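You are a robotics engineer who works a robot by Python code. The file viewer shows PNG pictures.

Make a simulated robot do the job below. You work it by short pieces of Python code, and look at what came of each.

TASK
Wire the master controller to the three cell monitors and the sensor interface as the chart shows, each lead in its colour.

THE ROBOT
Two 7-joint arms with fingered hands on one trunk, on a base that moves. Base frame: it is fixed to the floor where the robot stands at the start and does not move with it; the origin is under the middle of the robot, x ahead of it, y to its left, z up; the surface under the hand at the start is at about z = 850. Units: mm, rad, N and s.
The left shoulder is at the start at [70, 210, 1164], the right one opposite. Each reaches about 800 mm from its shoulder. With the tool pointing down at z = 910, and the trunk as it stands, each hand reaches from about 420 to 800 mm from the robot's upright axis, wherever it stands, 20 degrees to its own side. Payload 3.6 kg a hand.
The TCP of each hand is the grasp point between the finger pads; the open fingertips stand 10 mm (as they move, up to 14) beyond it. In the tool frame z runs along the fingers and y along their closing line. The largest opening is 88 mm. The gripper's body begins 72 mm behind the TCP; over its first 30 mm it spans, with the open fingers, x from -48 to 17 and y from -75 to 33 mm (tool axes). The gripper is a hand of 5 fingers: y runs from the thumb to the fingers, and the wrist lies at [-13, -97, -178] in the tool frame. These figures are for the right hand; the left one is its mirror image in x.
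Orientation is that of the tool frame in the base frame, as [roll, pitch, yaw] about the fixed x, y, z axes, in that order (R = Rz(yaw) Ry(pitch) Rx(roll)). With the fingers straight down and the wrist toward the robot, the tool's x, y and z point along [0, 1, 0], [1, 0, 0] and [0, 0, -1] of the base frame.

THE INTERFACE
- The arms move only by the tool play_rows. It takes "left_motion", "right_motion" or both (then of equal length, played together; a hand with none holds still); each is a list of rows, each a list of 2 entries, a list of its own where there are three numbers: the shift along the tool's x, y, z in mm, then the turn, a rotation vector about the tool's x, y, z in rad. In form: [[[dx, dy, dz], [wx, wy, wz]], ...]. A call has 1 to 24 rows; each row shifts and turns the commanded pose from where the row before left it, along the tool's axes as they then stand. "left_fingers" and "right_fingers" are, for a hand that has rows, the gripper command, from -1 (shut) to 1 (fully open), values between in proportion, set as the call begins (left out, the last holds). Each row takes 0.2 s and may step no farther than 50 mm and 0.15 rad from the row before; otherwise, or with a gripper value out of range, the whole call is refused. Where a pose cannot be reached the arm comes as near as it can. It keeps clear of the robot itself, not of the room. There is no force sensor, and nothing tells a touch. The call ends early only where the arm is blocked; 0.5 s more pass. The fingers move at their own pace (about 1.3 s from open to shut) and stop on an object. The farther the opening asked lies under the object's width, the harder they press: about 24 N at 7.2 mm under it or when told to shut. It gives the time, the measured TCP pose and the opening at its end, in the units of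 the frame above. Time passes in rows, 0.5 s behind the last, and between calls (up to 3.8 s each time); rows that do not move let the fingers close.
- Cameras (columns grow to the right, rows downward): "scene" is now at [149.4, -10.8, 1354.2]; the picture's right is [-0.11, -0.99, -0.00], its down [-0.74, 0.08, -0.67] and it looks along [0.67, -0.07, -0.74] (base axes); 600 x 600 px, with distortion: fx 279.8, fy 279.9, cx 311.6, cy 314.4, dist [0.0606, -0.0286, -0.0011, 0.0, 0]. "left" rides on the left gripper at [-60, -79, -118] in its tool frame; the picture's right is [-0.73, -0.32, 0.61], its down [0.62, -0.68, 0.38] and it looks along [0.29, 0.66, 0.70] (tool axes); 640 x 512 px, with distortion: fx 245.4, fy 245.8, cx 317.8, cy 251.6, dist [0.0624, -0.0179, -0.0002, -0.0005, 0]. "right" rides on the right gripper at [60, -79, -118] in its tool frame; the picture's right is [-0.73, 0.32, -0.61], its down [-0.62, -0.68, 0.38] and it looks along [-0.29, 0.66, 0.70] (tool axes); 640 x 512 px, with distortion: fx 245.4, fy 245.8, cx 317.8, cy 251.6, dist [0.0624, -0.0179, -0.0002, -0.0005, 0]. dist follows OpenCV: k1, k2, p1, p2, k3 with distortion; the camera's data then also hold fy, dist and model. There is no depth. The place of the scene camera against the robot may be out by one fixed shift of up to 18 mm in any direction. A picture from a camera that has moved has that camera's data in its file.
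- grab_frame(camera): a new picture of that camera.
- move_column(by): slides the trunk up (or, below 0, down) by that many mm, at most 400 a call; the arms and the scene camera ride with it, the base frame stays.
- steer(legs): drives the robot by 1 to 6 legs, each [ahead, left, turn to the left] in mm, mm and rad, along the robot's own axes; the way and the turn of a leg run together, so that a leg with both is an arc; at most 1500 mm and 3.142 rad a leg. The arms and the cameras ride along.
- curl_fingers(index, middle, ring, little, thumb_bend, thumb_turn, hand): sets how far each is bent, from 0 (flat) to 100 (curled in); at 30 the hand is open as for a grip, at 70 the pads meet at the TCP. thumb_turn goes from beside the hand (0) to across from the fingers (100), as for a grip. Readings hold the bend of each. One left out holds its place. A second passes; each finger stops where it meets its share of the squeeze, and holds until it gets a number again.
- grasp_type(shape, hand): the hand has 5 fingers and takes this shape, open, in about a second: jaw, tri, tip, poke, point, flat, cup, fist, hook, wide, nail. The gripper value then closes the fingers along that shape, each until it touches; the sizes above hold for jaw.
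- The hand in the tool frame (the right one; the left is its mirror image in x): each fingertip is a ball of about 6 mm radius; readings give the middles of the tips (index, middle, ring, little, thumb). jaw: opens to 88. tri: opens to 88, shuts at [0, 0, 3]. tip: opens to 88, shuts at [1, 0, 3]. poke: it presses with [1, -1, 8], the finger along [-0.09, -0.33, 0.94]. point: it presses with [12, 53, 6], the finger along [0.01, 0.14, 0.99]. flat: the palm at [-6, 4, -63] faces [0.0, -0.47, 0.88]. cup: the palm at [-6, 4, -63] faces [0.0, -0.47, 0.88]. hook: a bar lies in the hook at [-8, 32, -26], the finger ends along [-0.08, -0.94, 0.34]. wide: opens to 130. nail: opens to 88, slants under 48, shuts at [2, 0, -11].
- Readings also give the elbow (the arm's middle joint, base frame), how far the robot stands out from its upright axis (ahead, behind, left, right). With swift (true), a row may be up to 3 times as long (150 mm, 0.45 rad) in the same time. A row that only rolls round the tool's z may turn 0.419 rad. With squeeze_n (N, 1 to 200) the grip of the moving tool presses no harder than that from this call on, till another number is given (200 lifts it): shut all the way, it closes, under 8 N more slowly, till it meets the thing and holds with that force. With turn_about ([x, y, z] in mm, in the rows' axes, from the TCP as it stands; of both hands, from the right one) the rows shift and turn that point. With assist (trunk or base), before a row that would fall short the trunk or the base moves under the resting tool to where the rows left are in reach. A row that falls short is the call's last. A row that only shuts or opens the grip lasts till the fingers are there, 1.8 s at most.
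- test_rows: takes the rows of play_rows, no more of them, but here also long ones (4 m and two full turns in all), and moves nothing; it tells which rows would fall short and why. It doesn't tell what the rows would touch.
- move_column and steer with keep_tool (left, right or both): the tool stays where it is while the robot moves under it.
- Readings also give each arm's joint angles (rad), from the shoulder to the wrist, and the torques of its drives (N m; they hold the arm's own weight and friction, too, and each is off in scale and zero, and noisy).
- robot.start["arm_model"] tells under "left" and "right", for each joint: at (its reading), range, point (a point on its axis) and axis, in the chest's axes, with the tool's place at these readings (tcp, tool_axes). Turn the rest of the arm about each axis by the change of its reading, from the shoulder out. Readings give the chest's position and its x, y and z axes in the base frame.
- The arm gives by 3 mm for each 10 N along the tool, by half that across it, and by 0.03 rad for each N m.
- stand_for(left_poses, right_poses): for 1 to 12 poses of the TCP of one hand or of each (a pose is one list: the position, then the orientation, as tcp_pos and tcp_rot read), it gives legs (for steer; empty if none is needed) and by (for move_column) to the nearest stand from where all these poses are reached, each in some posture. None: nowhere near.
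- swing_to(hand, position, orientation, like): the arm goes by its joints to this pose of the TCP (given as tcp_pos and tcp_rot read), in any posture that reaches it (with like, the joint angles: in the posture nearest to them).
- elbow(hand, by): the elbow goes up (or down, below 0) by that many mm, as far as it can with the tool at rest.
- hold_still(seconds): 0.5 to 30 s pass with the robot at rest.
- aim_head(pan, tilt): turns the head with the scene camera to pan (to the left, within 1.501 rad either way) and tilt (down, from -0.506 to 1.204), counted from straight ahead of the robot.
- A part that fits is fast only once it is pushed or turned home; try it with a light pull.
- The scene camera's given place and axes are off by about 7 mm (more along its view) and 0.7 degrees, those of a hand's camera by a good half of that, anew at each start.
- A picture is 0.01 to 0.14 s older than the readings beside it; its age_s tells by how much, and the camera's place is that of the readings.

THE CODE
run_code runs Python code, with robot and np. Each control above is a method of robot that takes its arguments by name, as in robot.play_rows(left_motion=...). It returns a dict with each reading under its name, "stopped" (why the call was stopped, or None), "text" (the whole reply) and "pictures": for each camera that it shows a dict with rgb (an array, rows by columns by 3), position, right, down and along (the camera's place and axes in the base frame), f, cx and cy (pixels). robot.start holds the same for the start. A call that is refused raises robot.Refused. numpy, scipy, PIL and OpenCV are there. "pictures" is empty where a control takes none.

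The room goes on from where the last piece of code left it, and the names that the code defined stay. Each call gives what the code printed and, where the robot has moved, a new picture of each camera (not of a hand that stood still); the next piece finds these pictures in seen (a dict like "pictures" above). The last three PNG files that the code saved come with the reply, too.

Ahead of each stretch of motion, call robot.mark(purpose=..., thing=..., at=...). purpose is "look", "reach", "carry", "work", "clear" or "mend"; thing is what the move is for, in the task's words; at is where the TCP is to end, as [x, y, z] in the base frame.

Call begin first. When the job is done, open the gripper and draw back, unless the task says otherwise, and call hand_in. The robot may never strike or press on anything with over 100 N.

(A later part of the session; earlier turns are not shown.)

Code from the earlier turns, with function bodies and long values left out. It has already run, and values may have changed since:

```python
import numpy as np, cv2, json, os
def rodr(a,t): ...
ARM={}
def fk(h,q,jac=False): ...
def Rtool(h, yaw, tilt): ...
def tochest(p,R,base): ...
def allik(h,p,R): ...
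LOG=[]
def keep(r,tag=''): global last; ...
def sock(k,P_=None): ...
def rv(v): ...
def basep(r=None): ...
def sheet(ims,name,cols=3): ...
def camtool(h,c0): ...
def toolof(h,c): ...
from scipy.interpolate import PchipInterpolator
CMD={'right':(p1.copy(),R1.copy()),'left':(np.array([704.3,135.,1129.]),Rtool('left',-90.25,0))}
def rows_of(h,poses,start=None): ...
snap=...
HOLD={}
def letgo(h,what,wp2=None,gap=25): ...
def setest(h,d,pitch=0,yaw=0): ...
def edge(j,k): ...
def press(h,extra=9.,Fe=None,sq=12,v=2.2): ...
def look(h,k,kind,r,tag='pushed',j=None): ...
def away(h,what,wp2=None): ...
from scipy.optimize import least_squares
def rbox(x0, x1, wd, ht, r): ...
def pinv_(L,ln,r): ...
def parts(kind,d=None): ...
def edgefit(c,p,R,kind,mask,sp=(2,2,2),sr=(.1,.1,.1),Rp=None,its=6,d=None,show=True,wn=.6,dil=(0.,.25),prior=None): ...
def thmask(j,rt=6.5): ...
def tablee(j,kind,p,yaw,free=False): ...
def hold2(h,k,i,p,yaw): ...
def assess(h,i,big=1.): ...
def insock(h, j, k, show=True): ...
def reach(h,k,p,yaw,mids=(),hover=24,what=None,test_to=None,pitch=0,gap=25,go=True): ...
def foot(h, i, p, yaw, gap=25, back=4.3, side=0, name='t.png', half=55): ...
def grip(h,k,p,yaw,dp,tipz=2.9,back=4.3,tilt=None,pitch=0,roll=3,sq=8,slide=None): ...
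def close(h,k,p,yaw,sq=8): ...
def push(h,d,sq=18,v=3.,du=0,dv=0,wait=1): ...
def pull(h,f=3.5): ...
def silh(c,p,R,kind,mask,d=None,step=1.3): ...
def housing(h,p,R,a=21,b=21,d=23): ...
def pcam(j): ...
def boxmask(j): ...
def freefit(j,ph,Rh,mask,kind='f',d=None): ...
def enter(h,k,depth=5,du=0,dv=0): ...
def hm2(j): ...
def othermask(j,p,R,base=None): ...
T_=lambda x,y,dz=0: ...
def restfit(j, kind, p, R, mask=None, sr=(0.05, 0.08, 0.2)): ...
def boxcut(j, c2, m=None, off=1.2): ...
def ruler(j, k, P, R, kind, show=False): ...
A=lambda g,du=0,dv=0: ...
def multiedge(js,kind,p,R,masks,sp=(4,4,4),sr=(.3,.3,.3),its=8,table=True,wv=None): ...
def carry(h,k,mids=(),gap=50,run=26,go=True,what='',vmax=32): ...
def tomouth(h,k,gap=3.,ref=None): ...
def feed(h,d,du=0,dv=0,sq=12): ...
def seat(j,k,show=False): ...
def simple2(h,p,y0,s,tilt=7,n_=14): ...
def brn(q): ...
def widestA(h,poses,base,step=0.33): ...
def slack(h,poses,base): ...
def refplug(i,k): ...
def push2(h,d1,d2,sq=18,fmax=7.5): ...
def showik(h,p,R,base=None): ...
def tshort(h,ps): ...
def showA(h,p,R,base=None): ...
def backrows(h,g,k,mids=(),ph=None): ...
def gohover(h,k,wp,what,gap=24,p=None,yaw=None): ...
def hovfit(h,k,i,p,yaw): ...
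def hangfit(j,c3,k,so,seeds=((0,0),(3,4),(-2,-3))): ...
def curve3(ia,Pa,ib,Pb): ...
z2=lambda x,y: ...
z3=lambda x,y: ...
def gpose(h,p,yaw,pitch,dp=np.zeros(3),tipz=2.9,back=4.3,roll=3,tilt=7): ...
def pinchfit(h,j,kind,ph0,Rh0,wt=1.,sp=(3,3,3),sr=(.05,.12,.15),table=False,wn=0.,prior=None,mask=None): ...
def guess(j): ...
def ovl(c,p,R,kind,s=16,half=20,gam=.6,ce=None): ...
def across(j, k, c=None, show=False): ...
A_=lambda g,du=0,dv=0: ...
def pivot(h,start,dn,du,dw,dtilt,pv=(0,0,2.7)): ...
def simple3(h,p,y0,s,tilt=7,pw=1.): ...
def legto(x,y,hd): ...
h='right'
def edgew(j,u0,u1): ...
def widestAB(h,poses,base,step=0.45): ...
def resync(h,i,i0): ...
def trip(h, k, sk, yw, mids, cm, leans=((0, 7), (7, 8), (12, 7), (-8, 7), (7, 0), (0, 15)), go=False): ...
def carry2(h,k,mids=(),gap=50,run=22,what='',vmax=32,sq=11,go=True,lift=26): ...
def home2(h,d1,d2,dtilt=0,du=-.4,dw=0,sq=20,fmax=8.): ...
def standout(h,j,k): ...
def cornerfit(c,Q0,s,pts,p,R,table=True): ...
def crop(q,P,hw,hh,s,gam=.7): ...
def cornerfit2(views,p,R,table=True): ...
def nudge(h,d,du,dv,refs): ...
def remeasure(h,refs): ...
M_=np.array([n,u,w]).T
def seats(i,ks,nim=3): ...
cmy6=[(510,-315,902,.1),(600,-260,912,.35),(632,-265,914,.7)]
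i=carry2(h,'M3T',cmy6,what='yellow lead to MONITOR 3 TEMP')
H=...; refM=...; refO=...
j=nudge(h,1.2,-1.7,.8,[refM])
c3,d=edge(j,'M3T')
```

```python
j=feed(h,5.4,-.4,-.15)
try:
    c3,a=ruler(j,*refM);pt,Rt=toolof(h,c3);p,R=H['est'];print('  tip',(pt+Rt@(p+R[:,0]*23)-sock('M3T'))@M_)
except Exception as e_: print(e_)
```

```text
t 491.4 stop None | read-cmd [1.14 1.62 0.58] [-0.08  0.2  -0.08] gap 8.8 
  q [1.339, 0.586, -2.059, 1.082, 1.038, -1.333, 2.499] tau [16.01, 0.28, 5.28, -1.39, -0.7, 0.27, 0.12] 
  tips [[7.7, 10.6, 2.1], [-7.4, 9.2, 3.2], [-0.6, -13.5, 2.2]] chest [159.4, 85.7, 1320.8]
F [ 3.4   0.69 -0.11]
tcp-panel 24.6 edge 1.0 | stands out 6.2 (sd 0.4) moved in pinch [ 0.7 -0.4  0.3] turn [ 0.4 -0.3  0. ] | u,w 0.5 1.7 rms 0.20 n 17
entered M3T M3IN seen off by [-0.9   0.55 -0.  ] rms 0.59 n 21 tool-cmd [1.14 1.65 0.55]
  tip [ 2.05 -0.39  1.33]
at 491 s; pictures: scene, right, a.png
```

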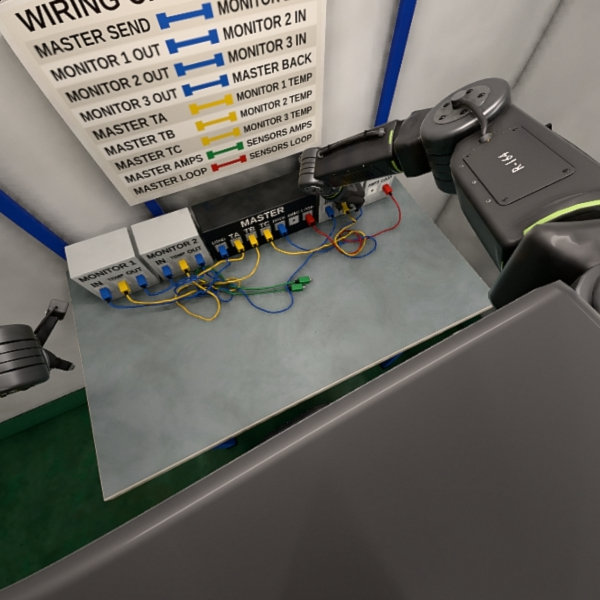

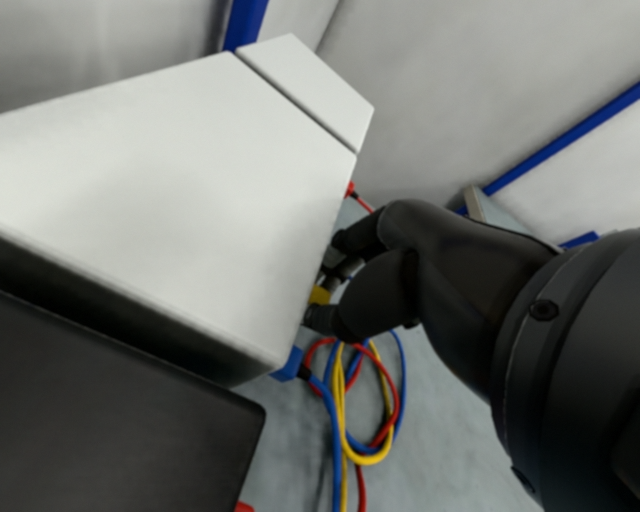

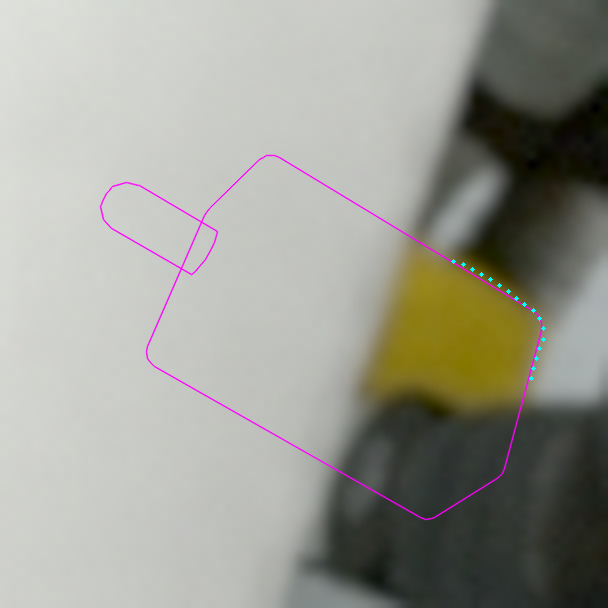

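```python
F=home2(h,4.0,13.5,0,du=-1.0,dw=-.8,sq=20,fmax=9.5)
```

```text
half F [ 6.14  0.56 -0.92] [[8.4, 10.1, 4.8], [-9.2, 9.7, 3.3], [-0.8, -13.1, 2.1]]
t 494.0 stop None | read-cmd [-2.69 -0.32 -0.82] [-0.18  0.32 -0.55] gap 6.9 
  q [1.319, 0.541, -2.042, 0.984, 1.056, -1.321, 2.452] tau [21.23, -2.05, 7.21, -1.49, -2.02, 2.29, 0.37] 
  tips [[10.5, 8.5, 3.2], [-7.4, 11.0, 3.7], [-2.2, -12.9, 2.3]] chest [156.3, 87.1, 1320.4]
F [15.49  2.06 -0.39]
tcp [-14.69   1.53   4.92]
hidden
at 494 s; pictures: scene, right, a.png
```

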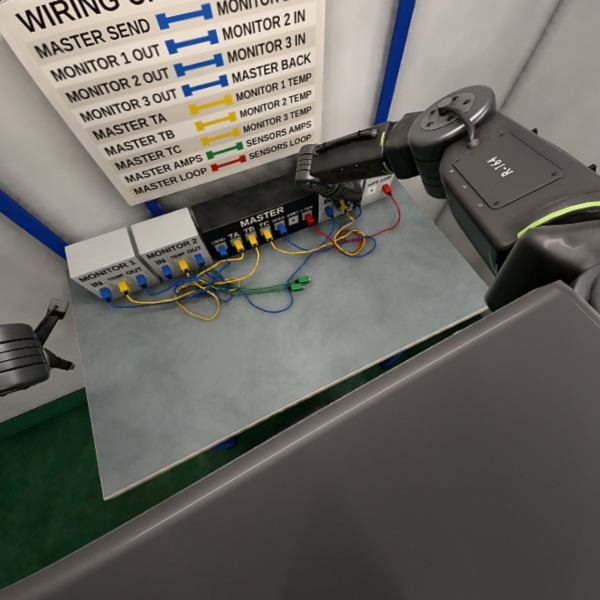

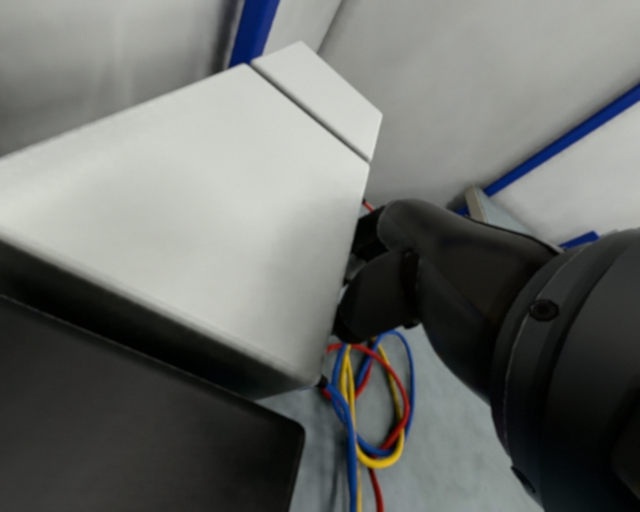

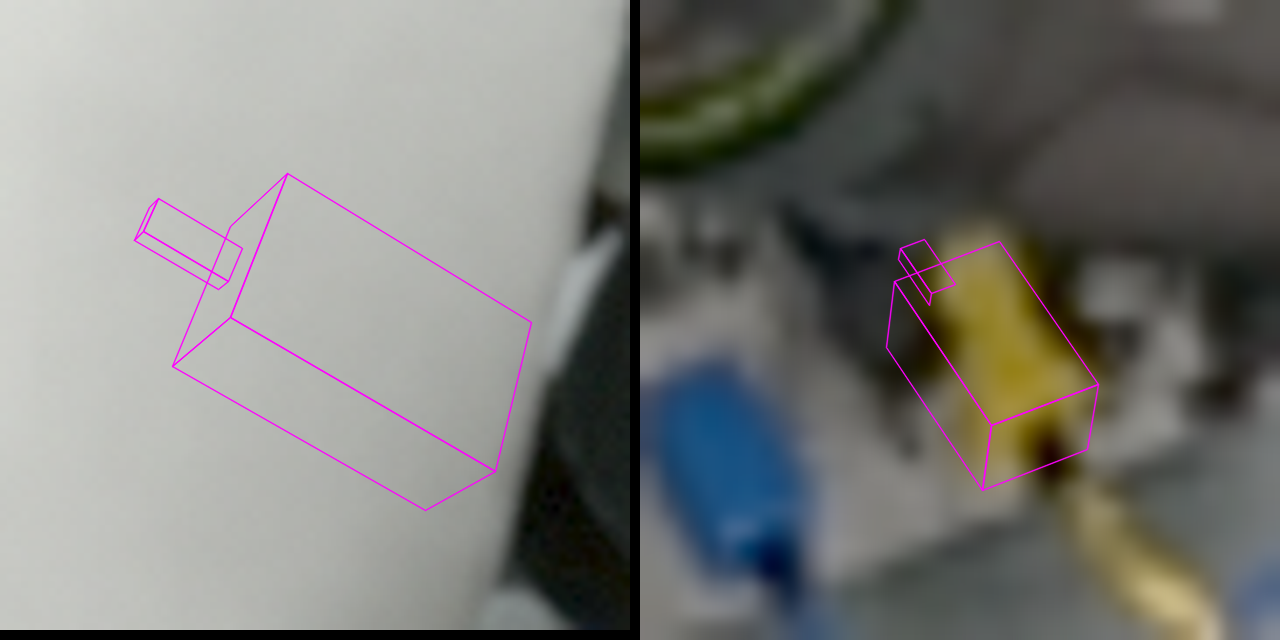

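```python
F=pull(h,5.0)
j=snap(h,'pulled M3T',free=False);standout(h,j,'M3T')
```

```text
t 495.4 stop None | read-cmd [ 4.89  2.8  -0.72] [-0.16 -0.09 -0.03] gap 7.5 
  q [1.339, 0.567, -2.075, 1.059, 1.049, -1.316, 2.501] tau [11.83, 2.62, 3.12, -0.59, 0.53, -1.08, -0.05] 
  tips [[5.9, 10.0, 4.1], [-7.3, 7.9, 3.1], [2.5, -12.9, 2.4]] chest [160.9, 87.9, 1323.5]
pull F [-5.74 -0.36 -1.31]
tcp [-19.38  -1.45   4.8 ]
hidden
at 495 s; pictures: scene, right, a.png
```

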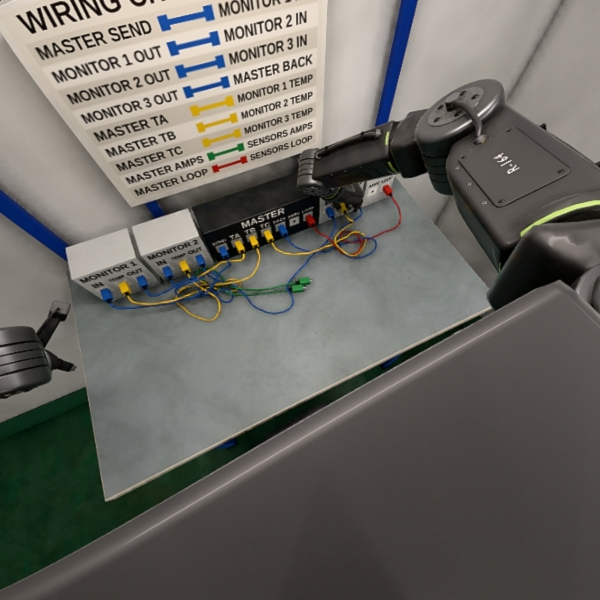

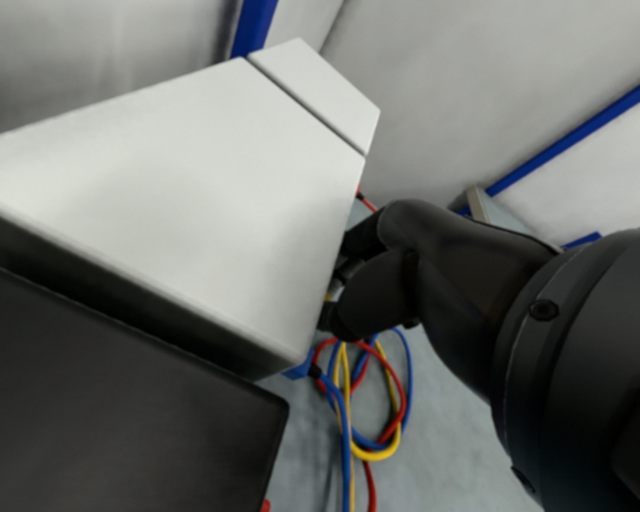

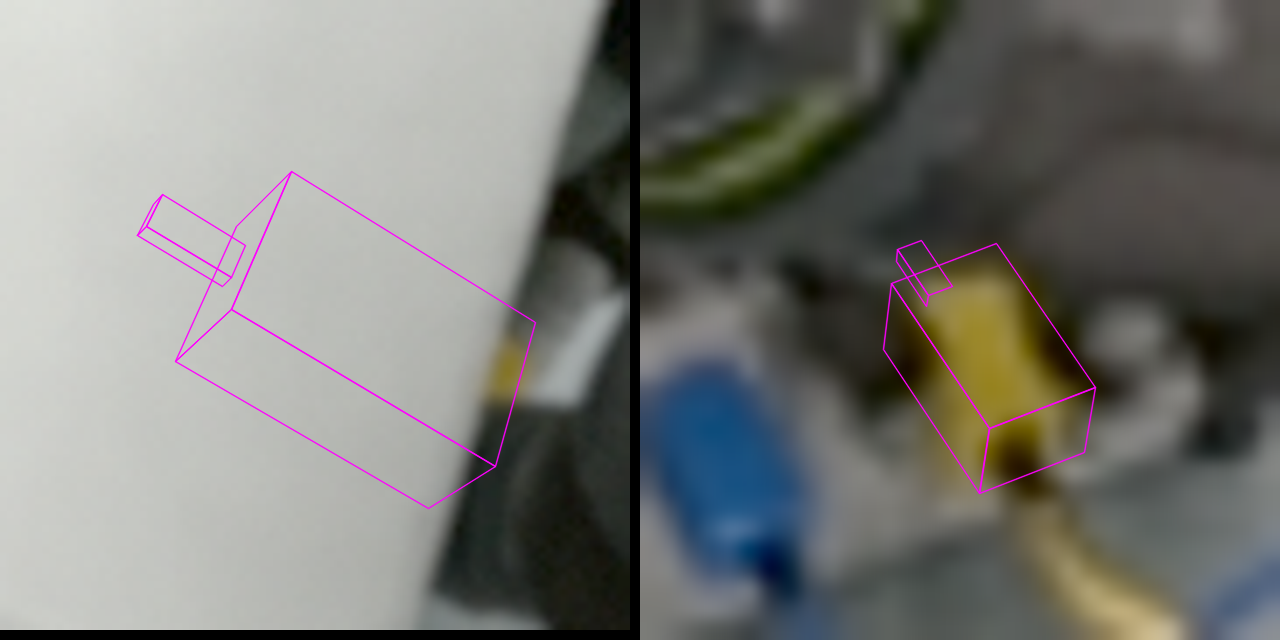

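```python
i=letgo(h,'yellow lead at MONITOR 3 TEMP',wp2=[(np.array([664.,-298,946]),Rtool(h,32,7))],gap=22)
seats(i,('M3T','M3IN','M3OUT','LOOP','SLOOP'));iM=i
```

```text
M3T 0.56 [-3.5 -0.7  0.2] rms 0.29
M3IN -0.06 [-2.5 -0.4 -2. ] rms 0.26
M3OUT -0.75 [-0.6 -0.2  0.1] rms 0.24
LOOP 0.50 [-0.4 -1.4  1.7] rms 0.31
at 498 s; pictures: scene, right, a.png
```

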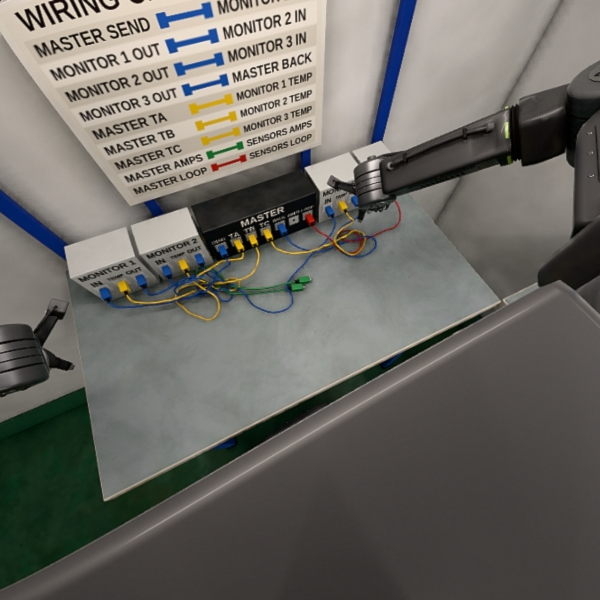

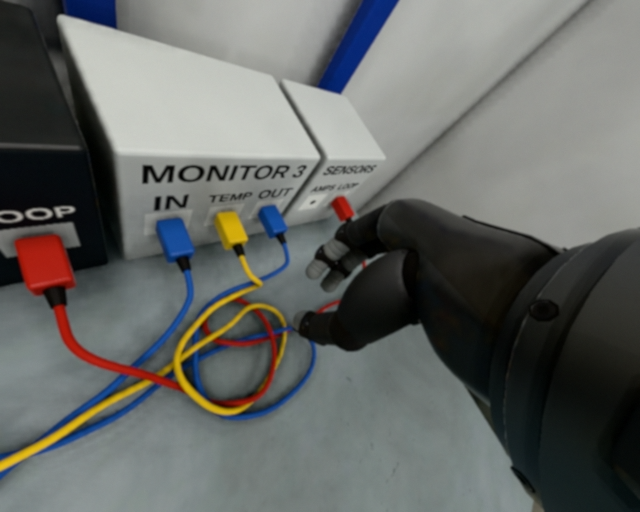

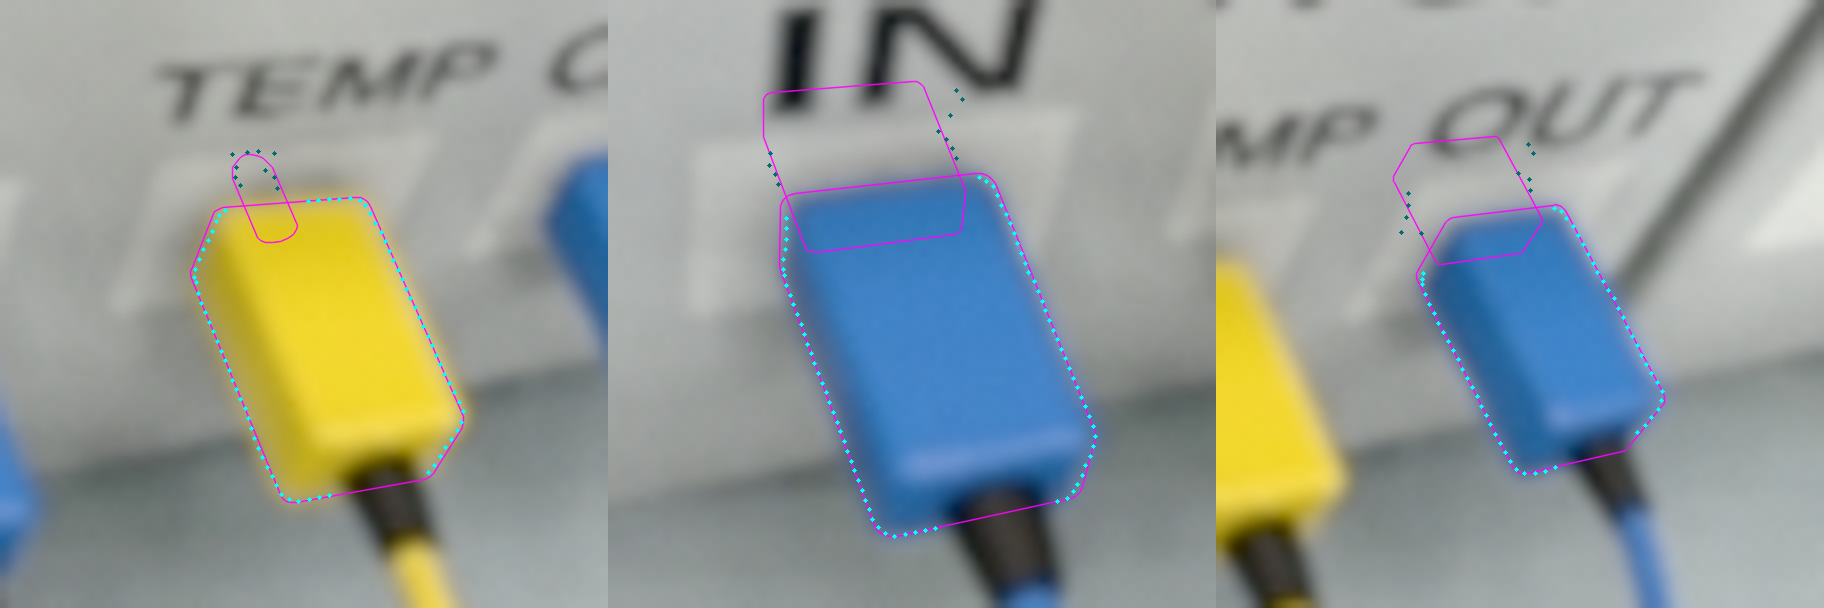

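```python
def links(h,q):
    m=ARM[h];R=np.eye(3);t=np.zeros(3);out=[]
    for j in range(7):
        a=R@m['ax'][j];p=R@m['pt'][j]+t;Rj=rodr(m['ax'][j],q[j]-m['at'][j]);t=t+R@(m['pt'][j]-Rj@m['pt'][j]);R=R@Rj;out.append((a,p,R.copy(),t.copy()))
    return out
def greg(h,q,up=np.array([0,0,1.])):
    L=links(h,q);m=ARM[h];Y=np.zeros((7,28))
    for j in range(7):
        a,p=L[j][:2];v=np.cross(up,a)*9.81/1000   # tau = v.(x-p) per kg
        for i_ in range(j,7):
            R,t=L[i_][2:];o=R@m['pt'][i_]+t;Y[j,4*i_]=v@(o-p);Y[j,4*i_+1:4*i_+4]=(v@R)*100
    return Y
D=[];seen_=set()
for q_,e in enumerate(LOG):
    r=e.get('r',{})
    if 'right_joint torques' not in r or r['clock'] in seen_: continue
    t=e['tag'].split(' ')[0]
    if e['cam']=='left' or t in('hover','so','clear','mouth','stand','mid','after','plan'):
        seen_.add(r['clock']);D.append((np.array(r['right_joint angles']),np.array(r['right_joint torques']),e['tag'],e['cam']))
print(len(D))
Ys=np.array([greg('right',d[0]) for d in D]);Ts=np.array([d[1] for d in D]);sg=np.array([.5,.5,.35,.3,.07,.07,.05])
th0=np.zeros(28);th0[0::4]=[1.5,1.5,1.5,1.5,.6,.5,1.2]
def res(x):
    th=x[:28];sc=1+x[28:35];of=x[35:];return np.r_[(((Ys@th)*sc+of-Ts)/sg).ravel(),(th-th0)/np.tile([1.,1.,1.,1.],7),x[28:35]/.08,x[35:]/sg/2]
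o=least_squares(res,np.r_[th0,np.zeros(14)],loss='soft_l1');GX=o.x
E_=(Ys@GX[:28])*(1+GX[28:35])+GX[35:]-Ts;print('rms',E_.std(0).round(2),'med',np.median(np.abs(E_),0).round(2));print(GX[:28].reshape(7,4).round(2),GX[28:35].round(2),GX[35:].round(2))
def fext(r,h='right'):
    q=np.array(r[h+'_joint angles']);dt=(np.array(r[h+'_joint torques'])-GX[35:])/(1+GX[28:35])-greg(h,q)@GX[:28];J=fk(h,q,True)[3];W_=1/np.array([.7,.6,.45,.45,.1,.12,.06])
    return np.linalg.lstsq(J[:3].T/1000*W_[:,None],dt*W_,rcond=None)[0]
Fs=np.array([fext({'right_joint angles':d[0],'right_joint torques':d[1]}) for d in D]);print('F scatter',Fs.std(0),np.median(np.abs(Fs),0))
for q_ in range(len(LOG)-22,len(LOG)):
    if LOG[q_]['cam']=='right': print(LOG[q_]['tag'],fext(LOG[q_]['r']).round(1))
```

```text
133
rms [0.85 0.41 0.27 0.47 0.28 0.27 0.05] med [0.25 0.37 0.1  0.18 0.03 0.04 0.02]
[[ 1.5   0.06 -0.   -0.05]
 [ 1.5   0.03 -0.13 -0.18]
 [ 1.5   0.11  0.04  0.03]
 [ 1.53 -0.08  0.1  -0.07]
 [ 0.59 -0.02  0.03  0.  ]
 [ 0.49 -0.07 -0.03 -0.02]
 [ 1.18  0.07  0.08  0.09]] [ 0.01  0.02 -0.02 -0.01 -0.02  0.01  0.  ] [-0.51  0.39  0.28  0.04 -0.03  0.04  0.04]
F scatter [2.03 0.34 0.67] [0.27 0.14 0.45]
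mouth LOOP [-0.3  0.3  0.1]
mouth LOOP [-0.3  0.3  0.1]
entered LOOP [ 3.  -0.1  0.9]
half LOOP [ 8.3  1.2 -0.9]
pushed LOOP [13.7  1.  -2.4]
pulled LOOP [-1.   0.7 -1.9]
pulled LOOP [-3.9 -0.8 -0.2]
clear LOOP [-0.1  0.2 -0.1]
hover y6 [-0.   0.2  0.3]
closed y6 [-0.3  0.9 -4. ]
so M3T [ 0.  -0.5  0.3]
mouth M3T [ 0.8 -0.4 -0.6]
mouth M3T [0.  0.  0.2]
entered M3T [3.3 0.8 0.2]
pushed M3T [15.2  2.  -0.1]
pulled M3T [-5.9 -0.2 -1.1]
clear M3T [ 0.3 -0.1 -0.3]
at 498 s; pictures: none, as the robot has not moved
```

```python
RING=np.array([672,88,860.]);B_=basep();print(B_,robot.grab_frame(camera='scene')['pictures']['scene']['position'],last['right_joint angles'])
def Rcab(P,roll,el=None):
    d=np.array(P,float)-RING;d/=np.linalg.norm(d);yw=np.degrees(np.arctan2(d[1],d[0]))%360;e=np.degrees(np.arcsin(d[2])) if el is None else el
    return Rtool('right',yw,e+7)@rv([np.radians(roll),0,0])
for P in [(605,-115,920),(598,-125,1020),(590,-135,1190),(590,-210,1300),(590,-280,1350),(590,-350,1390),(570,-420,1400)]:
    print(P,int(np.linalg.norm(np.array(P)-RING)))
    for roll in (-30,0,30,60,90,120):
        R=Rcab(P,roll);r=allik(h,*tochest(np.array(P,float),R,B_))
        if r is None: print('  ',roll,None);continue
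        Q,E,mg,rs=r;s_=mg.min(1);ok=(Q[:,2]<0.5)&(E[:,1]<-190)
        o=[]
        for br in (1,-1):
            v=np.where(ok&(Q[:,5]*br>0),s_,-9);a=v.argmax();o.append('%.2f %s'%(v[a],np.round(Q[a],1).tolist()))
        print('  ',roll,'z',R[:,2].round(1),'B',o[0],'| A',o[1])
```

```text
(158.8, 87.2, np.float64(0.0001999999973333334), 1320.6) [ 271.    53.5 1483.9] [1.538, 1.042, -2.194, 1.775, 0.656, -1.131, 2.243]
(605, -115, 920) 222
   -30 None
   0 z [-0.1 -0.4 -0.9] B -0.04 [1.5, 0.2, -2.6, 1.0, -0.6, 1.5, 0.9] | A -0.04 [1.5, 0.2, -2.6, 1.0, 2.5, -1.5, -2.3]
   30 z [ 0.4 -0.5 -0.8] B 0.20 [1.6, 0.4, -2.3, 1.6, -1.4, 1.2, 1.5] | A 0.20 [1.6, 0.4, -2.3, 1.6, 1.7, -1.2, -1.7]
   60 z [ 0.8 -0.5 -0.5] B 0.12 [1.6, 0.3, -2.4, 1.8, -2.1, 1.3, 2.0] | A 0.12 [1.6, 0.3, -2.4, 1.8, 1.0, -1.3, -1.1]
   90 z [ 0.9 -0.3 -0. ] B 0.32 [-0.3, -0.0, -0.3, 1.9, 2.2, 1.1, 0.7] | A 0.32 [-0.3, -0.0, -0.3, 1.9, -0.9, -1.1, -2.5]
   120 z [ 0.9 -0.1  0.5] B 0.57 [-0.3, 0.2, -0.5, 1.6, 1.5, 0.8, 1.5] | A 0.57 [-0.3, 0.2, -0.5, 1.6, -1.6, -0.8, -1.7]
(598, -125, 1020) 276
   -30 None
   0 z [-0.2 -0.6 -0.7] B -0.25 [1.7, -0.0, -2.8, 1.1, -0.5, 1.7, 1.0] | A -0.25 [1.7, -0.0, -2.8, 1.1, 2.7, -1.7, -2.1]
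   30 z [ 0.3 -0.7 -0.6] B 0.00 [1.8, 0.1, -2.6, 1.6, -1.1, 1.4, 1.4] | A 0.00 [1.8, 0.1, -2.6, 1.6, 2.1, -1.4, -1.7]
   60 z [ 0.7 -0.6 -0.4] B -0.01 [1.8, 0.1, -2.5, 1.9, -1.7, 1.4, 1.9] | A -0.01 [1.8, 0.1, -2.5, 1.9, 1.5, -1.4, -1.2]
   90 z [ 0.9 -0.3 -0. ] B 0.01 [-0.2, -0.0, -0.4, 2.1, 2.0, 1.4, 0.2] | A 0.01 [-0.2, -0.0, -0.4, 2.1, -1.1, -1.4, -2.9]
   120 z [0.9 0.  0.4] B 0.50 [-0.4, 0.2, -0.4, 2.0, 1.8, 0.9, 0.7] | A 0.50 [-0.4, 0.2, -0.4, 2.0, -1.4, -0.9, -2.4]
(590, -135, 1190) 406
   -30 z [-0.7 -0.5 -0.4] B -0.94 [-1.3, 3.1, 0.1, 0.9, -0.0, 2.3, 1.2] | A -0.94 [-1.3, 3.1, 0.1, 0.9, 3.1, -2.3, -1.9]
   0 z [-0.3 -0.8 -0.5] B -0.64 [-1.1, 3.2, 0.4, 1.2, -0.5, 2.1, 1.2] | A -0.64 [-1.1, 3.2, 0.4, 1.2, 2.7, -2.1, -1.9]
   30 z [ 0.2 -0.9 -0.4] B -0.37 [2.2, -0.0, -2.6, 1.6, -0.9, 1.8, 1.3] | A -0.37 [2.2, -0.0, -2.6, 1.6, 2.3, -1.8, -1.8]
   60 z [ 0.7 -0.7 -0.2] B -0.21 [2.3, -0.0, -2.5, 2.0, -1.3, 1.6, 1.6] | A -0.21 [2.3, -0.0, -2.5, 2.0, 1.9, -1.6, -1.6]
   90 z [ 0.9 -0.3 -0. ] B -0.27 [2.2, -0.0, -2.6, 2.4, -1.8, 1.7, 1.9] | A -0.27 [2.2, -0.0, -2.6, 2.4, 1.3, -1.7, -1.2]
   120 None
(590, -210, 1300) 537
   -30 z [-0.7 -0.6 -0.4] B -1.04 [-1.1, 3.2, -0.3, 1.0, -0.2, 2.5, 0.7] | A -1.04 [-1.1, 3.2, -0.3, 1.0, 3.0, -2.5, -2.5]
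   0 z [-0.2 -0.9 -0.5] B -0.66 [-0.8, 3.2, 0.1, 1.3, -0.6, 2.1, 0.8] | A -0.66 [-0.8, 3.2, 0.1, 1.3, 2.6, -2.1, -2.3]
   30 z [ 0.3 -0.9 -0.4] B -0.30 [2.6, -0.0, -2.9, 1.8, -0.9, 1.7, 1.0] | A -0.30 [2.6, -0.0, -2.9, 1.8, 2.3, -1.7, -2.2]
   60 z [ 0.7 -0.7 -0.2] B -0.14 [2.7, 0.2, -2.7, 2.2, -1.4, 1.6, 1.3] | A -0.14 [2.7, 0.2, -2.7, 2.2, 1.8, -1.6, -1.9]
   90 None
   120 None
(590, -280, 1350) 618
   -30 z [-0.7 -0.6 -0.4] B -1.00 [-1.1, 3.3, -0.8, 0.9, -0.2, 2.4, 0.1] | A -1.00 [-1.1, 3.3, -0.8, 0.9, 2.9, -2.4, -3.1]
   0 z [-0.2 -0.8 -0.5] B -0.60 [-0.7, 3.2, -0.1, 1.3, -0.7, 2.0, 0.5] | A -0.60 [-0.7, 3.2, -0.1, 1.3, 2.5, -2.0, -2.6]
   30 z [ 0.3 -0.8 -0.4] B -0.35 [2.7, 0.2, -2.9, 1.8, -1.1, 1.7, 0.8] | A -0.35 [2.7, 0.2, -2.9, 1.8, 2.1, -1.7, -2.4]
   60 z [ 0.8 -0.6 -0.3] B -0.17 [-0.2, 2.7, 0.3, 2.2, -1.5, 1.5, 1.0] | A -0.17 [-0.2, 2.7, 0.3, 2.2, 1.6, -1.5, -2.1]
   90 None
   120 None
(590, -350, 1390) 692
   -30 z [-0.6 -0.6 -0.5] B -0.97 [-1.4, 3.2, -1.6, 0.6, 0.0, 2.4, -0.6] | A -0.97 [-1.4, 3.2, -1.6, 0.6, -3.1, -2.4, 2.6]
   0 z [-0.2 -0.8 -0.5] B -0.54 [-0.7, 3.1, -0.3, 1.2, -0.7, 1.9, 0.2] | A -0.54 [-0.7, 3.1, -0.3, 1.2, 2.4, -1.9, -2.9]
   30 z [ 0.4 -0.8 -0.5] B -0.28 [-0.3, 2.8, 0.1, 1.7, -1.2, 1.7, 0.6] | A -0.28 [-0.3, 2.8, 0.1, 1.7, 2.0, -1.7, -2.6]
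   60 z [ 0.8 -0.6 -0.3] B -0.05 [-0.0, 2.6, 0.1, 2.2, -1.7, 1.5, 0.7] | A -0.05 [-0.0, 2.6, 0.1, 2.2, 1.5, -1.5, -2.4]
   90 z [ 1.  -0.2 -0. ] B 0.06 [0.3, 2.5, -0.3, 2.5, -2.3, 1.1, 0.9] | A 0.06 [0.3, 2.5, -0.3, 2.5, 0.9, -1.1, -2.3]
   120 z [0.9 0.3 0.3] B 0.06 [1.3, 2.0, -1.2, 2.5, -2.8, 0.7, 0.4] | A 0.06 [0.4, 2.5, -0.7, 2.5, -0.3, -0.7, -1.5]
(570, -420, 1400) 748
   -30 z [-0.6 -0.6 -0.5] B -1.00 [-1.3, 2.9, -1.6, 0.4, 0.0, 2.4, -0.6] | A -1.00 [-1.3, 2.9, -1.6, 0.4, -3.1, -2.4, 2.5]
   0 z [-0.2 -0.8 -0.6] B -0.46 [-0.7, 3.0, -0.4, 1.2, -0.8, 1.9, 0.1] | A -0.46 [-0.7, 3.0, -0.4, 1.2, 2.4, -1.9, -3.1]
   30 z [ 0.4 -0.8 -0.5] B -0.21 [-0.2, 2.7, -0.0, 1.7, -1.3, 1.6, 0.4] | A -0.21 [-0.2, 2.7, -0.0, 1.7, 1.9, -1.6, -2.7]
   60 z [ 0.8 -0.6 -0.3] B 0.04 [0.2, 2.5, -0.1, 2.1, -1.7, 1.3, 0.5] | A 0.04 [0.2, 2.5, -0.1, 2.1, 1.4, -1.3, -2.6]
   90 z [ 1.  -0.2 -0. ] B 0.18 [0.6, 2.4, -0.5, 2.3, -2.2, 1.0, 0.6] | A 0.18 [0.6, 2.4, -0.5, 2.3, 0.9, -1.0, -2.6]
   120 z [0.9 0.2 0.3] B 0.22 [1.4, 2.2, -1.2, 2.3, -2.6, 0.5, 0.3] | A 0.22 [0.9, 2.3, -1.0, 2.3, -0.2, -0.4, -1.9]
at 498 s; pictures: none, as the robot has not moved
```

```python
for q_,e in enumerate(LOG):
    if e['tag'].startswith(('so ','mid')) and e['cam']=='right' and q_>100: print(e['tag'],fext(e['r']).round(1),end='; ')
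print()
def best_att(P,base,top_=4):
    P=np.array(P,float);d=P-RING;d/=np.linalg.norm(d);o=[]
    for yw in (255,280,305,330,355,380):
        for ti in (7,25,45,65,85):
            for ro in (0,20,40,60,80):
                R=Rtool('right',yw,ti)@rv([np.radians(ro),0,0]);r=allik(h,*tochest(P,R,base))
                if r is None or r[3]<15: continue
                Q,E,mg,rs=r;v=np.where((Q[:,5]>0)&(Q[:,2]<0.3)&(E[:,1]<-230)&(Q[:,0]>0),mg.min(1),-9);a=v.argmax()
                ax=R@[np.cos(.12),0,np.sin(.12)]
                if v[a]>.12: o.append((round(float(np.degrees(np.arccos(ax@d)))),yw,ti,ro,round(float(v[a]),2),np.round(Q[a],1).tolist()))
    o.sort();return o[:top_]
for P in [(620,-200,1100),(620,-260,1250),(620,-380,1370),(680,-380,1370),(620,-460,1300)]:
    d=np.array(P)-RING;print(P,int(np.linalg.norm(d)),int(np.degrees(np.arcsin(d[2]/np.linalg.norm(d)))))
    for o_ in best_att(P,B_): print('   ',o_)
```

```text
so M1IN [0.2 0.5 0.5]; so M1T [ 0.5 -0.4 -0.8]; mid b4 [-0.7 -1.2  0.2]; so SEND [ 1.  -1.2 -0.9]; so M3IN [-0.3 -0.3  0.3]; so BACK [ 0.1 -0.3 -0.1]; so TC [-0.1  0.1 -0.4]; so LOOP [ 0.2 -0.1 -0.4]; so M3T [ 0.  -0.5  0.3]; 
(620, -200, 1100) 378 39
    (36, 255, 7, 60, 0.17, [2.1, 1.0, -2.3, 2.3, -2.0, 1.2, 1.6])
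    (38, 255, 7, 40, 0.18, [2.1, 0.9, -2.4, 2.0, -1.5, 1.2, 1.2])
    (42, 305, 65, 80, 0.12, [1.5, 1.3, -2.3, 2.4, 2.7, 1.3, 0.7])
    (43, 280, 7, 60, 0.2, [2.1, 1.2, -2.3, 2.3, -2.1, 1.1, 1.0])
(620, -260, 1250) 525 47
    (46, 330, 65, 80, 0.23, [0.0, 2.3, -0.7, 2.3, 1.9, 0.6, 1.9])
    (47, 280, 7, 80, 0.13, [0.1, 2.4, -0.3, 2.4, -2.0, 0.3, 1.1])
    (47, 305, 25, 80, 0.18, [0.1, 2.4, -0.5, 2.3, -2.3, 0.1, 0.7])
    (47, 330, 85, 80, 0.23, [0.1, 2.1, -0.7, 2.3, 2.0, 0.8, 1.4])
(620, -380, 1370) 694 47
    (4, 255, 45, 80, 0.2, [0.1, 2.4, -0.1, 2.2, -2.0, 1.2, 0.8])
    (18, 280, 45, 60, 0.24, [0.2, 2.3, -0.1, 2.1, -1.7, 1.1, 0.3])
    (18, 280, 45, 80, 0.29, [0.5, 2.3, -0.4, 2.2, -2.0, 0.8, 0.3])
    (21, 280, 65, 60, 0.17, [0.1, 2.4, -0.1, 2.3, -2.1, 1.2, 0.6])
(680, -380, 1370) 692 47
    (13, 280, 45, 80, 0.47, [0.2, 2.1, -0.1, 2.0, -2.0, 0.9, 0.3])
    (20, 280, 65, 80, 0.36, [0.1, 2.2, -0.2, 2.1, -2.5, 0.9, 0.5])
    (27, 280, 25, 80, 0.53, [0.2, 2.0, -0.1, 1.9, -1.6, 0.9, 0.1])
    (29, 305, 65, 60, 0.42, [0.2, 2.1, -0.2, 2.1, -2.3, 0.9, 0.1])
(620, -460, 1300) 704 38
    (5, 255, 45, 80, 0.35, [0.2, 2.2, -0.4, 2.1, -2.3, 1.1, 0.8])
    (15, 255, 25, 80, 0.46, [0.4, 2.1, -0.4, 2.1, -2.0, 0.9, 0.7])
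    (17, 255, 25, 60, 0.28, [0.0, 2.2, -0.1, 1.8, -1.5, 1.1, 0.5])
    (18, 280, 45, 60, 0.4, [0.3, 2.1, -0.4, 2.0, -2.0, 1.0, 0.3])
at 498 s; pictures: none, as the robot has not moved
```

```python
for P in [(590,-170,960),(570,-240,1050),(545,-330,1150),(525,-410,1230),(510,-480,1300),(510,-530,1340)]:
    d=np.array(P)-RING;print(P,int(np.linalg.norm(d)),int(np.degrees(np.arcsin(d[2]/np.linalg.norm(d)))))
    for o_ in best_att(P,B_,5): print('   ',o_)
```

```text
(590, -170, 960) 288 20
    (7, 255, 25, 40, 0.16, [1.7, 0.5, -2.4, 1.9, -1.7, 1.3, 1.6])
    (19, 255, 7, 60, 0.22, [1.6, 0.9, -2.3, 2.2, -2.4, 1.2, 1.9])
    (20, 255, 7, 20, 0.25, [1.7, 0.7, -2.3, 1.7, -1.3, 1.1, 1.1])
    (20, 255, 7, 40, 0.3, [1.6, 0.8, -2.2, 2.0, -1.9, 1.1, 1.5])
    (30, 280, 25, 40, 0.15, [1.7, 0.6, -2.4, 2.0, -2.0, 1.3, 1.4])
(570, -240, 1050) 392 28
    (27, 255, 7, 60, 0.13, [1.9, 1.3, -2.3, 2.4, -2.3, 1.3, 1.5])
    (28, 255, 7, 40, 0.16, [2.0, 1.2, -2.4, 2.2, -1.7, 1.3, 1.3])
    (41, 280, 7, 40, 0.17, [2.0, 1.3, -2.4, 2.2, -1.8, 1.2, 0.8])
    (41, 280, 7, 60, 0.13, [1.6, 1.5, -2.0, 2.4, -2.3, 1.1, 0.9])
    (51, 305, 45, 80, 0.14, [0.4, 1.6, -1.3, 2.4, 2.7, 0.9, 1.0])
(545, -330, 1150) 524 33
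    (43, 280, 7, 40, 0.33, [0.0, 2.1, -0.3, 2.2, -1.4, 1.1, 0.3])
    (43, 280, 7, 60, 0.16, [0.0, 2.4, -0.6, 2.4, -1.6, 0.3, 0.5])
    (52, 305, 25, 40, 0.14, [0.0, 2.3, -0.4, 2.4, -1.8, 0.8, 0.3])
    (52, 305, 25, 80, 0.2, [0.0, 2.3, -1.0, 2.3, 1.8, 0.4, 2.6])
    (58, 305, 85, 80, 0.16, [0.3, 1.9, -1.3, 2.3, 2.1, 1.2, 1.0])
(525, -410, 1230) 637 35
    (16, 255, 25, 60, 0.18, [0.3, 2.4, -0.5, 2.3, -1.7, 1.0, 0.9])
    (17, 255, 25, 40, 0.18, [0.0, 2.4, -0.3, 2.1, -1.3, 1.2, 0.7])
    (26, 280, 45, 40, 0.14, [0.1, 2.4, -0.4, 2.4, -1.9, 1.2, 0.7])
    (32, 280, 25, 40, 0.26, [0.3, 2.3, -0.4, 2.2, -1.5, 1.1, 0.2])
    (32, 280, 25, 60, 0.19, [0.5, 2.4, -0.8, 2.3, -1.7, 0.7, 0.3])
(510, -480, 1300) 736 36
    (8, 255, 45, 60, 0.18, [0.4, 2.3, -0.5, 2.3, -1.9, 1.2, 0.6])
    (10, 255, 45, 80, 0.14, [0.6, 2.4, -0.9, 2.4, -2.4, 0.9, 0.8])
    (15, 255, 25, 80, 0.25, [0.9, 2.3, -0.9, 2.3, -1.9, 0.8, 0.5])
    (17, 255, 25, 60, 0.25, [0.6, 2.3, -0.6, 2.1, -1.6, 1.2, 0.4])
    (25, 280, 45, 40, 0.18, [0.4, 2.3, -0.5, 2.2, -1.8, 1.2, 0.2])
(510, -530, 1340) 799 36
    (7, 255, 45, 60, 0.22, [0.5, 2.3, -0.6, 2.1, -1.9, 1.2, 0.4])
    (9, 255, 45, 80, 0.33, [1.1, 2.2, -1.0, 2.2, -2.2, 1.1, 0.3])
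    (15, 255, 25, 80, 0.37, [1.2, 2.2, -0.9, 2.0, -1.8, 1.0, 0.2])
    (16, 255, 25, 60, 0.25, [0.6, 2.3, -0.6, 1.9, -1.5, 1.2, 0.2])
    (24, 280, 45, 40, 0.19, [0.4, 2.4, -0.6, 2.0, -1.7, 1.2, -0.0])
at 498 s; pictures: none, as the robot has not moved
```

```python
def RT(yw,ti,ro=0): return Rtool('right',yw,ti)@rv([np.radians(ro),0,0])
def spl(h,W,vmax=42,wmax=.148,nmin=2,ease=True):
    # W: list of (x,y,z,yaw,tilt,roll), the first is the start; yaw is taken as given, without wrapping
    Y=np.array(W,float);Y[:,3:]=np.radians(Y[:,3:]);P=lambda z:(z[:3].copy(),RT(*np.degrees(z[3:])))
    cost=lambda D: np.maximum(np.linalg.norm(D[:,:3],axis=1)/vmax,np.linalg.norm(D[:,3:],axis=1)/wmax)
    t=np.r_[0,np.cumsum(np.maximum(cost(np.diff(Y,axis=0)),1e-3))];f=PchipInterpolator(t,Y) if len(W)>2 else (lambda x: Y[0]+np.outer(x/t[-1],Y[1]-Y[0]))
    tt=np.linspace(0,t[-1],400);s_=np.r_[0,np.cumsum(cost(np.diff(f(tt),axis=0)))+np.arange(1,400)*1e-9]
    for m in range(max(nmin,int(np.ceil(s_[-1]))),120):
        wt=np.ones(m)
        if ease and m>=3: wt[-1]=.45;wt[0]=.7
        if wt.sum()<s_[-1]: continue
        out=[P(z) for z in f(np.interp(np.cumsum(wt)/wt.sum()*s_[-1],s_,tt))];rr=np.array(rows_of(h,out,P(Y[0])))
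        if np.linalg.norm(rr[:,0],axis=1).max()<49.5 and np.linalg.norm(rr[:,1],axis=1).max()<.1495: return out
def tfull(h,ps): return robot.test_rows(**{h+'_motion':rows_of(h,ps)})['text']
S0=(*CMD[h][0],32,7,0);HV=(611,-102,886,259,0,0)
tail=[(np.array(p[:3],float),RT(*p[3:])) for p in [(590,-170,960,262,10,35),(600,-290,960,310,10,30),(655,-385,910,354,8,0),(745,-389,904,354,8,-3)]]
for mids in [[(600,-240,945,120,7,0),(600,-150,925,200,7,5)],[(560,-230,945,120,7,0),(585,-150,925,200,7,5)],[(600,-230,945,120,7,-15),(600,-150,925,200,7,0)],[(580,-230,950,115,20,-15),(590,-150,925,200,10,0)],[(580,-230,950,115,-5,-15),(590,-150,925,200,0,0)],[(600,-260,950,110,25,0),(590,-160,925,200,15,0)]]:
    ps=spl(h,[S0]+mids+[HV]);print(mids[0],len(ps),tshort(h,ps[1::2]+[ps[-1]]+tail)[:200])
```

```text
(600, -240, 945, 120, 7, 0) 28 right hand would fall short: row 18, 19 (row 18: joint 3, 7 at its end (1 is at the shoulder); short by 111.0 mm and 0.785 rad; another posture of the arm reaches the last pose; with assist the robot 
(560, -230, 945, 120, 7, 0) 28 right hand would fall short: row 18, 19 (row 18: joint 3, 7 at its end (1 is at the shoulder); short by 112.0 mm and 0.785 rad; another posture of the arm reaches the last pose; with assist the robot 
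(600, -230, 945, 120, 7, -15) 29 OK
(580, -230, 950, 115, 20, -15) 30 OK
(580, -230, 950, 115, -5, -15) 29 OK
(600, -260, 950, 110, 25, 0) 29 right hand would fall short: row 18, 19 (row 18: joint 3, 7 at its end (1 is at the shoulder); short by 111.0 mm and 0.785 rad; another posture of the arm reaches the last pose; with assist the robot
at 498 s; pictures: scene
```

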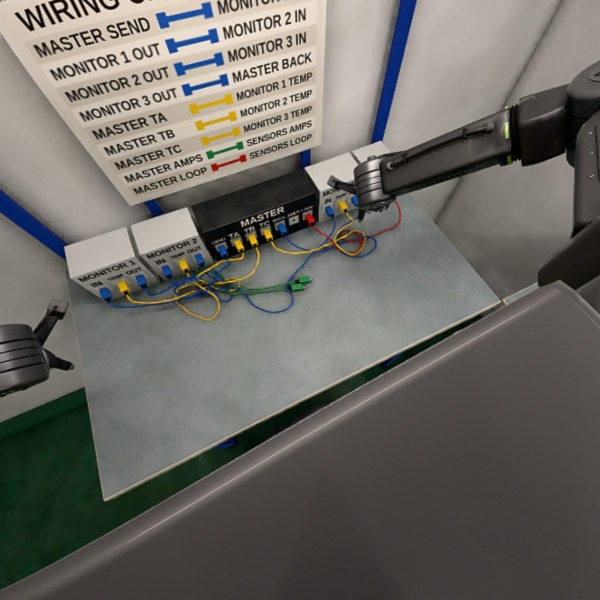

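```python
for ro in (-6,-10,-20,-26):
    ps=spl(h,[S0,(592,-230,945,118,7,ro),(595,-150,925,200,5,ro/4),HV]);print(ro,len(ps),tshort(h,ps[1::2]+[ps[-1]]+tail)[:90])
PS=lambda L:[(np.array(p[:3],float),RT(*p[3:])) for p in L]
ps=spl(h,[S0,(592,-230,945,118,7,-17),(595,-150,925,200,5,-4),HV]);way=ps[2::3]+[ps[-1]]
GR=[(609,-114,861,259,-6,-3),(614,-94,863,259,-6,-3)]
for L in ([(610,-105,900,259,3,5),(590,-170,970,257,12,32),(570,-245,1050,256,12,45),(548,-330,1140,256,15,50),(528,-410,1220,255,24,55),(512,-480,1290,255,32,62),(510,-530,1340,255,35,65)],
          [(610,-105,900,259,3,5),(595,-180,960,257,12,32),(580,-270,1030,256,12,42),(560,-360,1110,256,18,48),(535,-430,1200,255,24,55),(512,-490,1290,255,32,62),(510,-530,1340,255,35,65)]):
    print(tfull(h,way+PS(GR+L+[(560,-460,1120,290,20,40),(620,-410,970,335,10,12),(655,-385,910,354,8,0),(745,-389,904,354,8,-3)]))[:700]);print(len(way)+2)
```

```text
-6 28 right hand would fall short: row 18, 19 (row 18: joint 3, 7 at its end (1 is at the should
-10 28 OK
-20 29 OK
-26 30 right hand would fall short: row 6, 7, 8, 9, 10, 11, 12, 13, 14, 15, 16, 17, 18, 19 (row 6
right hand would fall short: row 16, 17, 18, 19, 20, 21 (row 16: joint 3, 6 at its end (1 is at the shoulder); short by 55.0 mm and 0.052 rad; another posture of the arm reaches the last pose; with assist the robot looks for a place from which the rows are in reach)
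right fingertips at the last pose, as now bent (base frame): [[752.0, -404.0, 903.0], [737.0, -403.0, 901.0], [721.0, -375.0, 946.0], [711.0, -373.0, 951.0], [749.0, -369.0, 901.0]]
12
right hand would fall short: row 16, 17, 18, 19, 20, 21 (row 16: joint 3, 6 at its end (1 is at the shoulder); short by 39.0 mm and 0.052 rad; another posture of the arm reaches the last pose; with assist the robot looks for a place from which the rows are in reach)
right fingertips at the last pose, as now bent (base frame): [[752.0, -404.0, 903.0], [737.0, -403.0, 901.0], [721.0, -375.0, 946.0], [711.0, -373.0, 951.0], [749.0, -369.0, 901.0]]
12
at 498 s; pictures: scene
```

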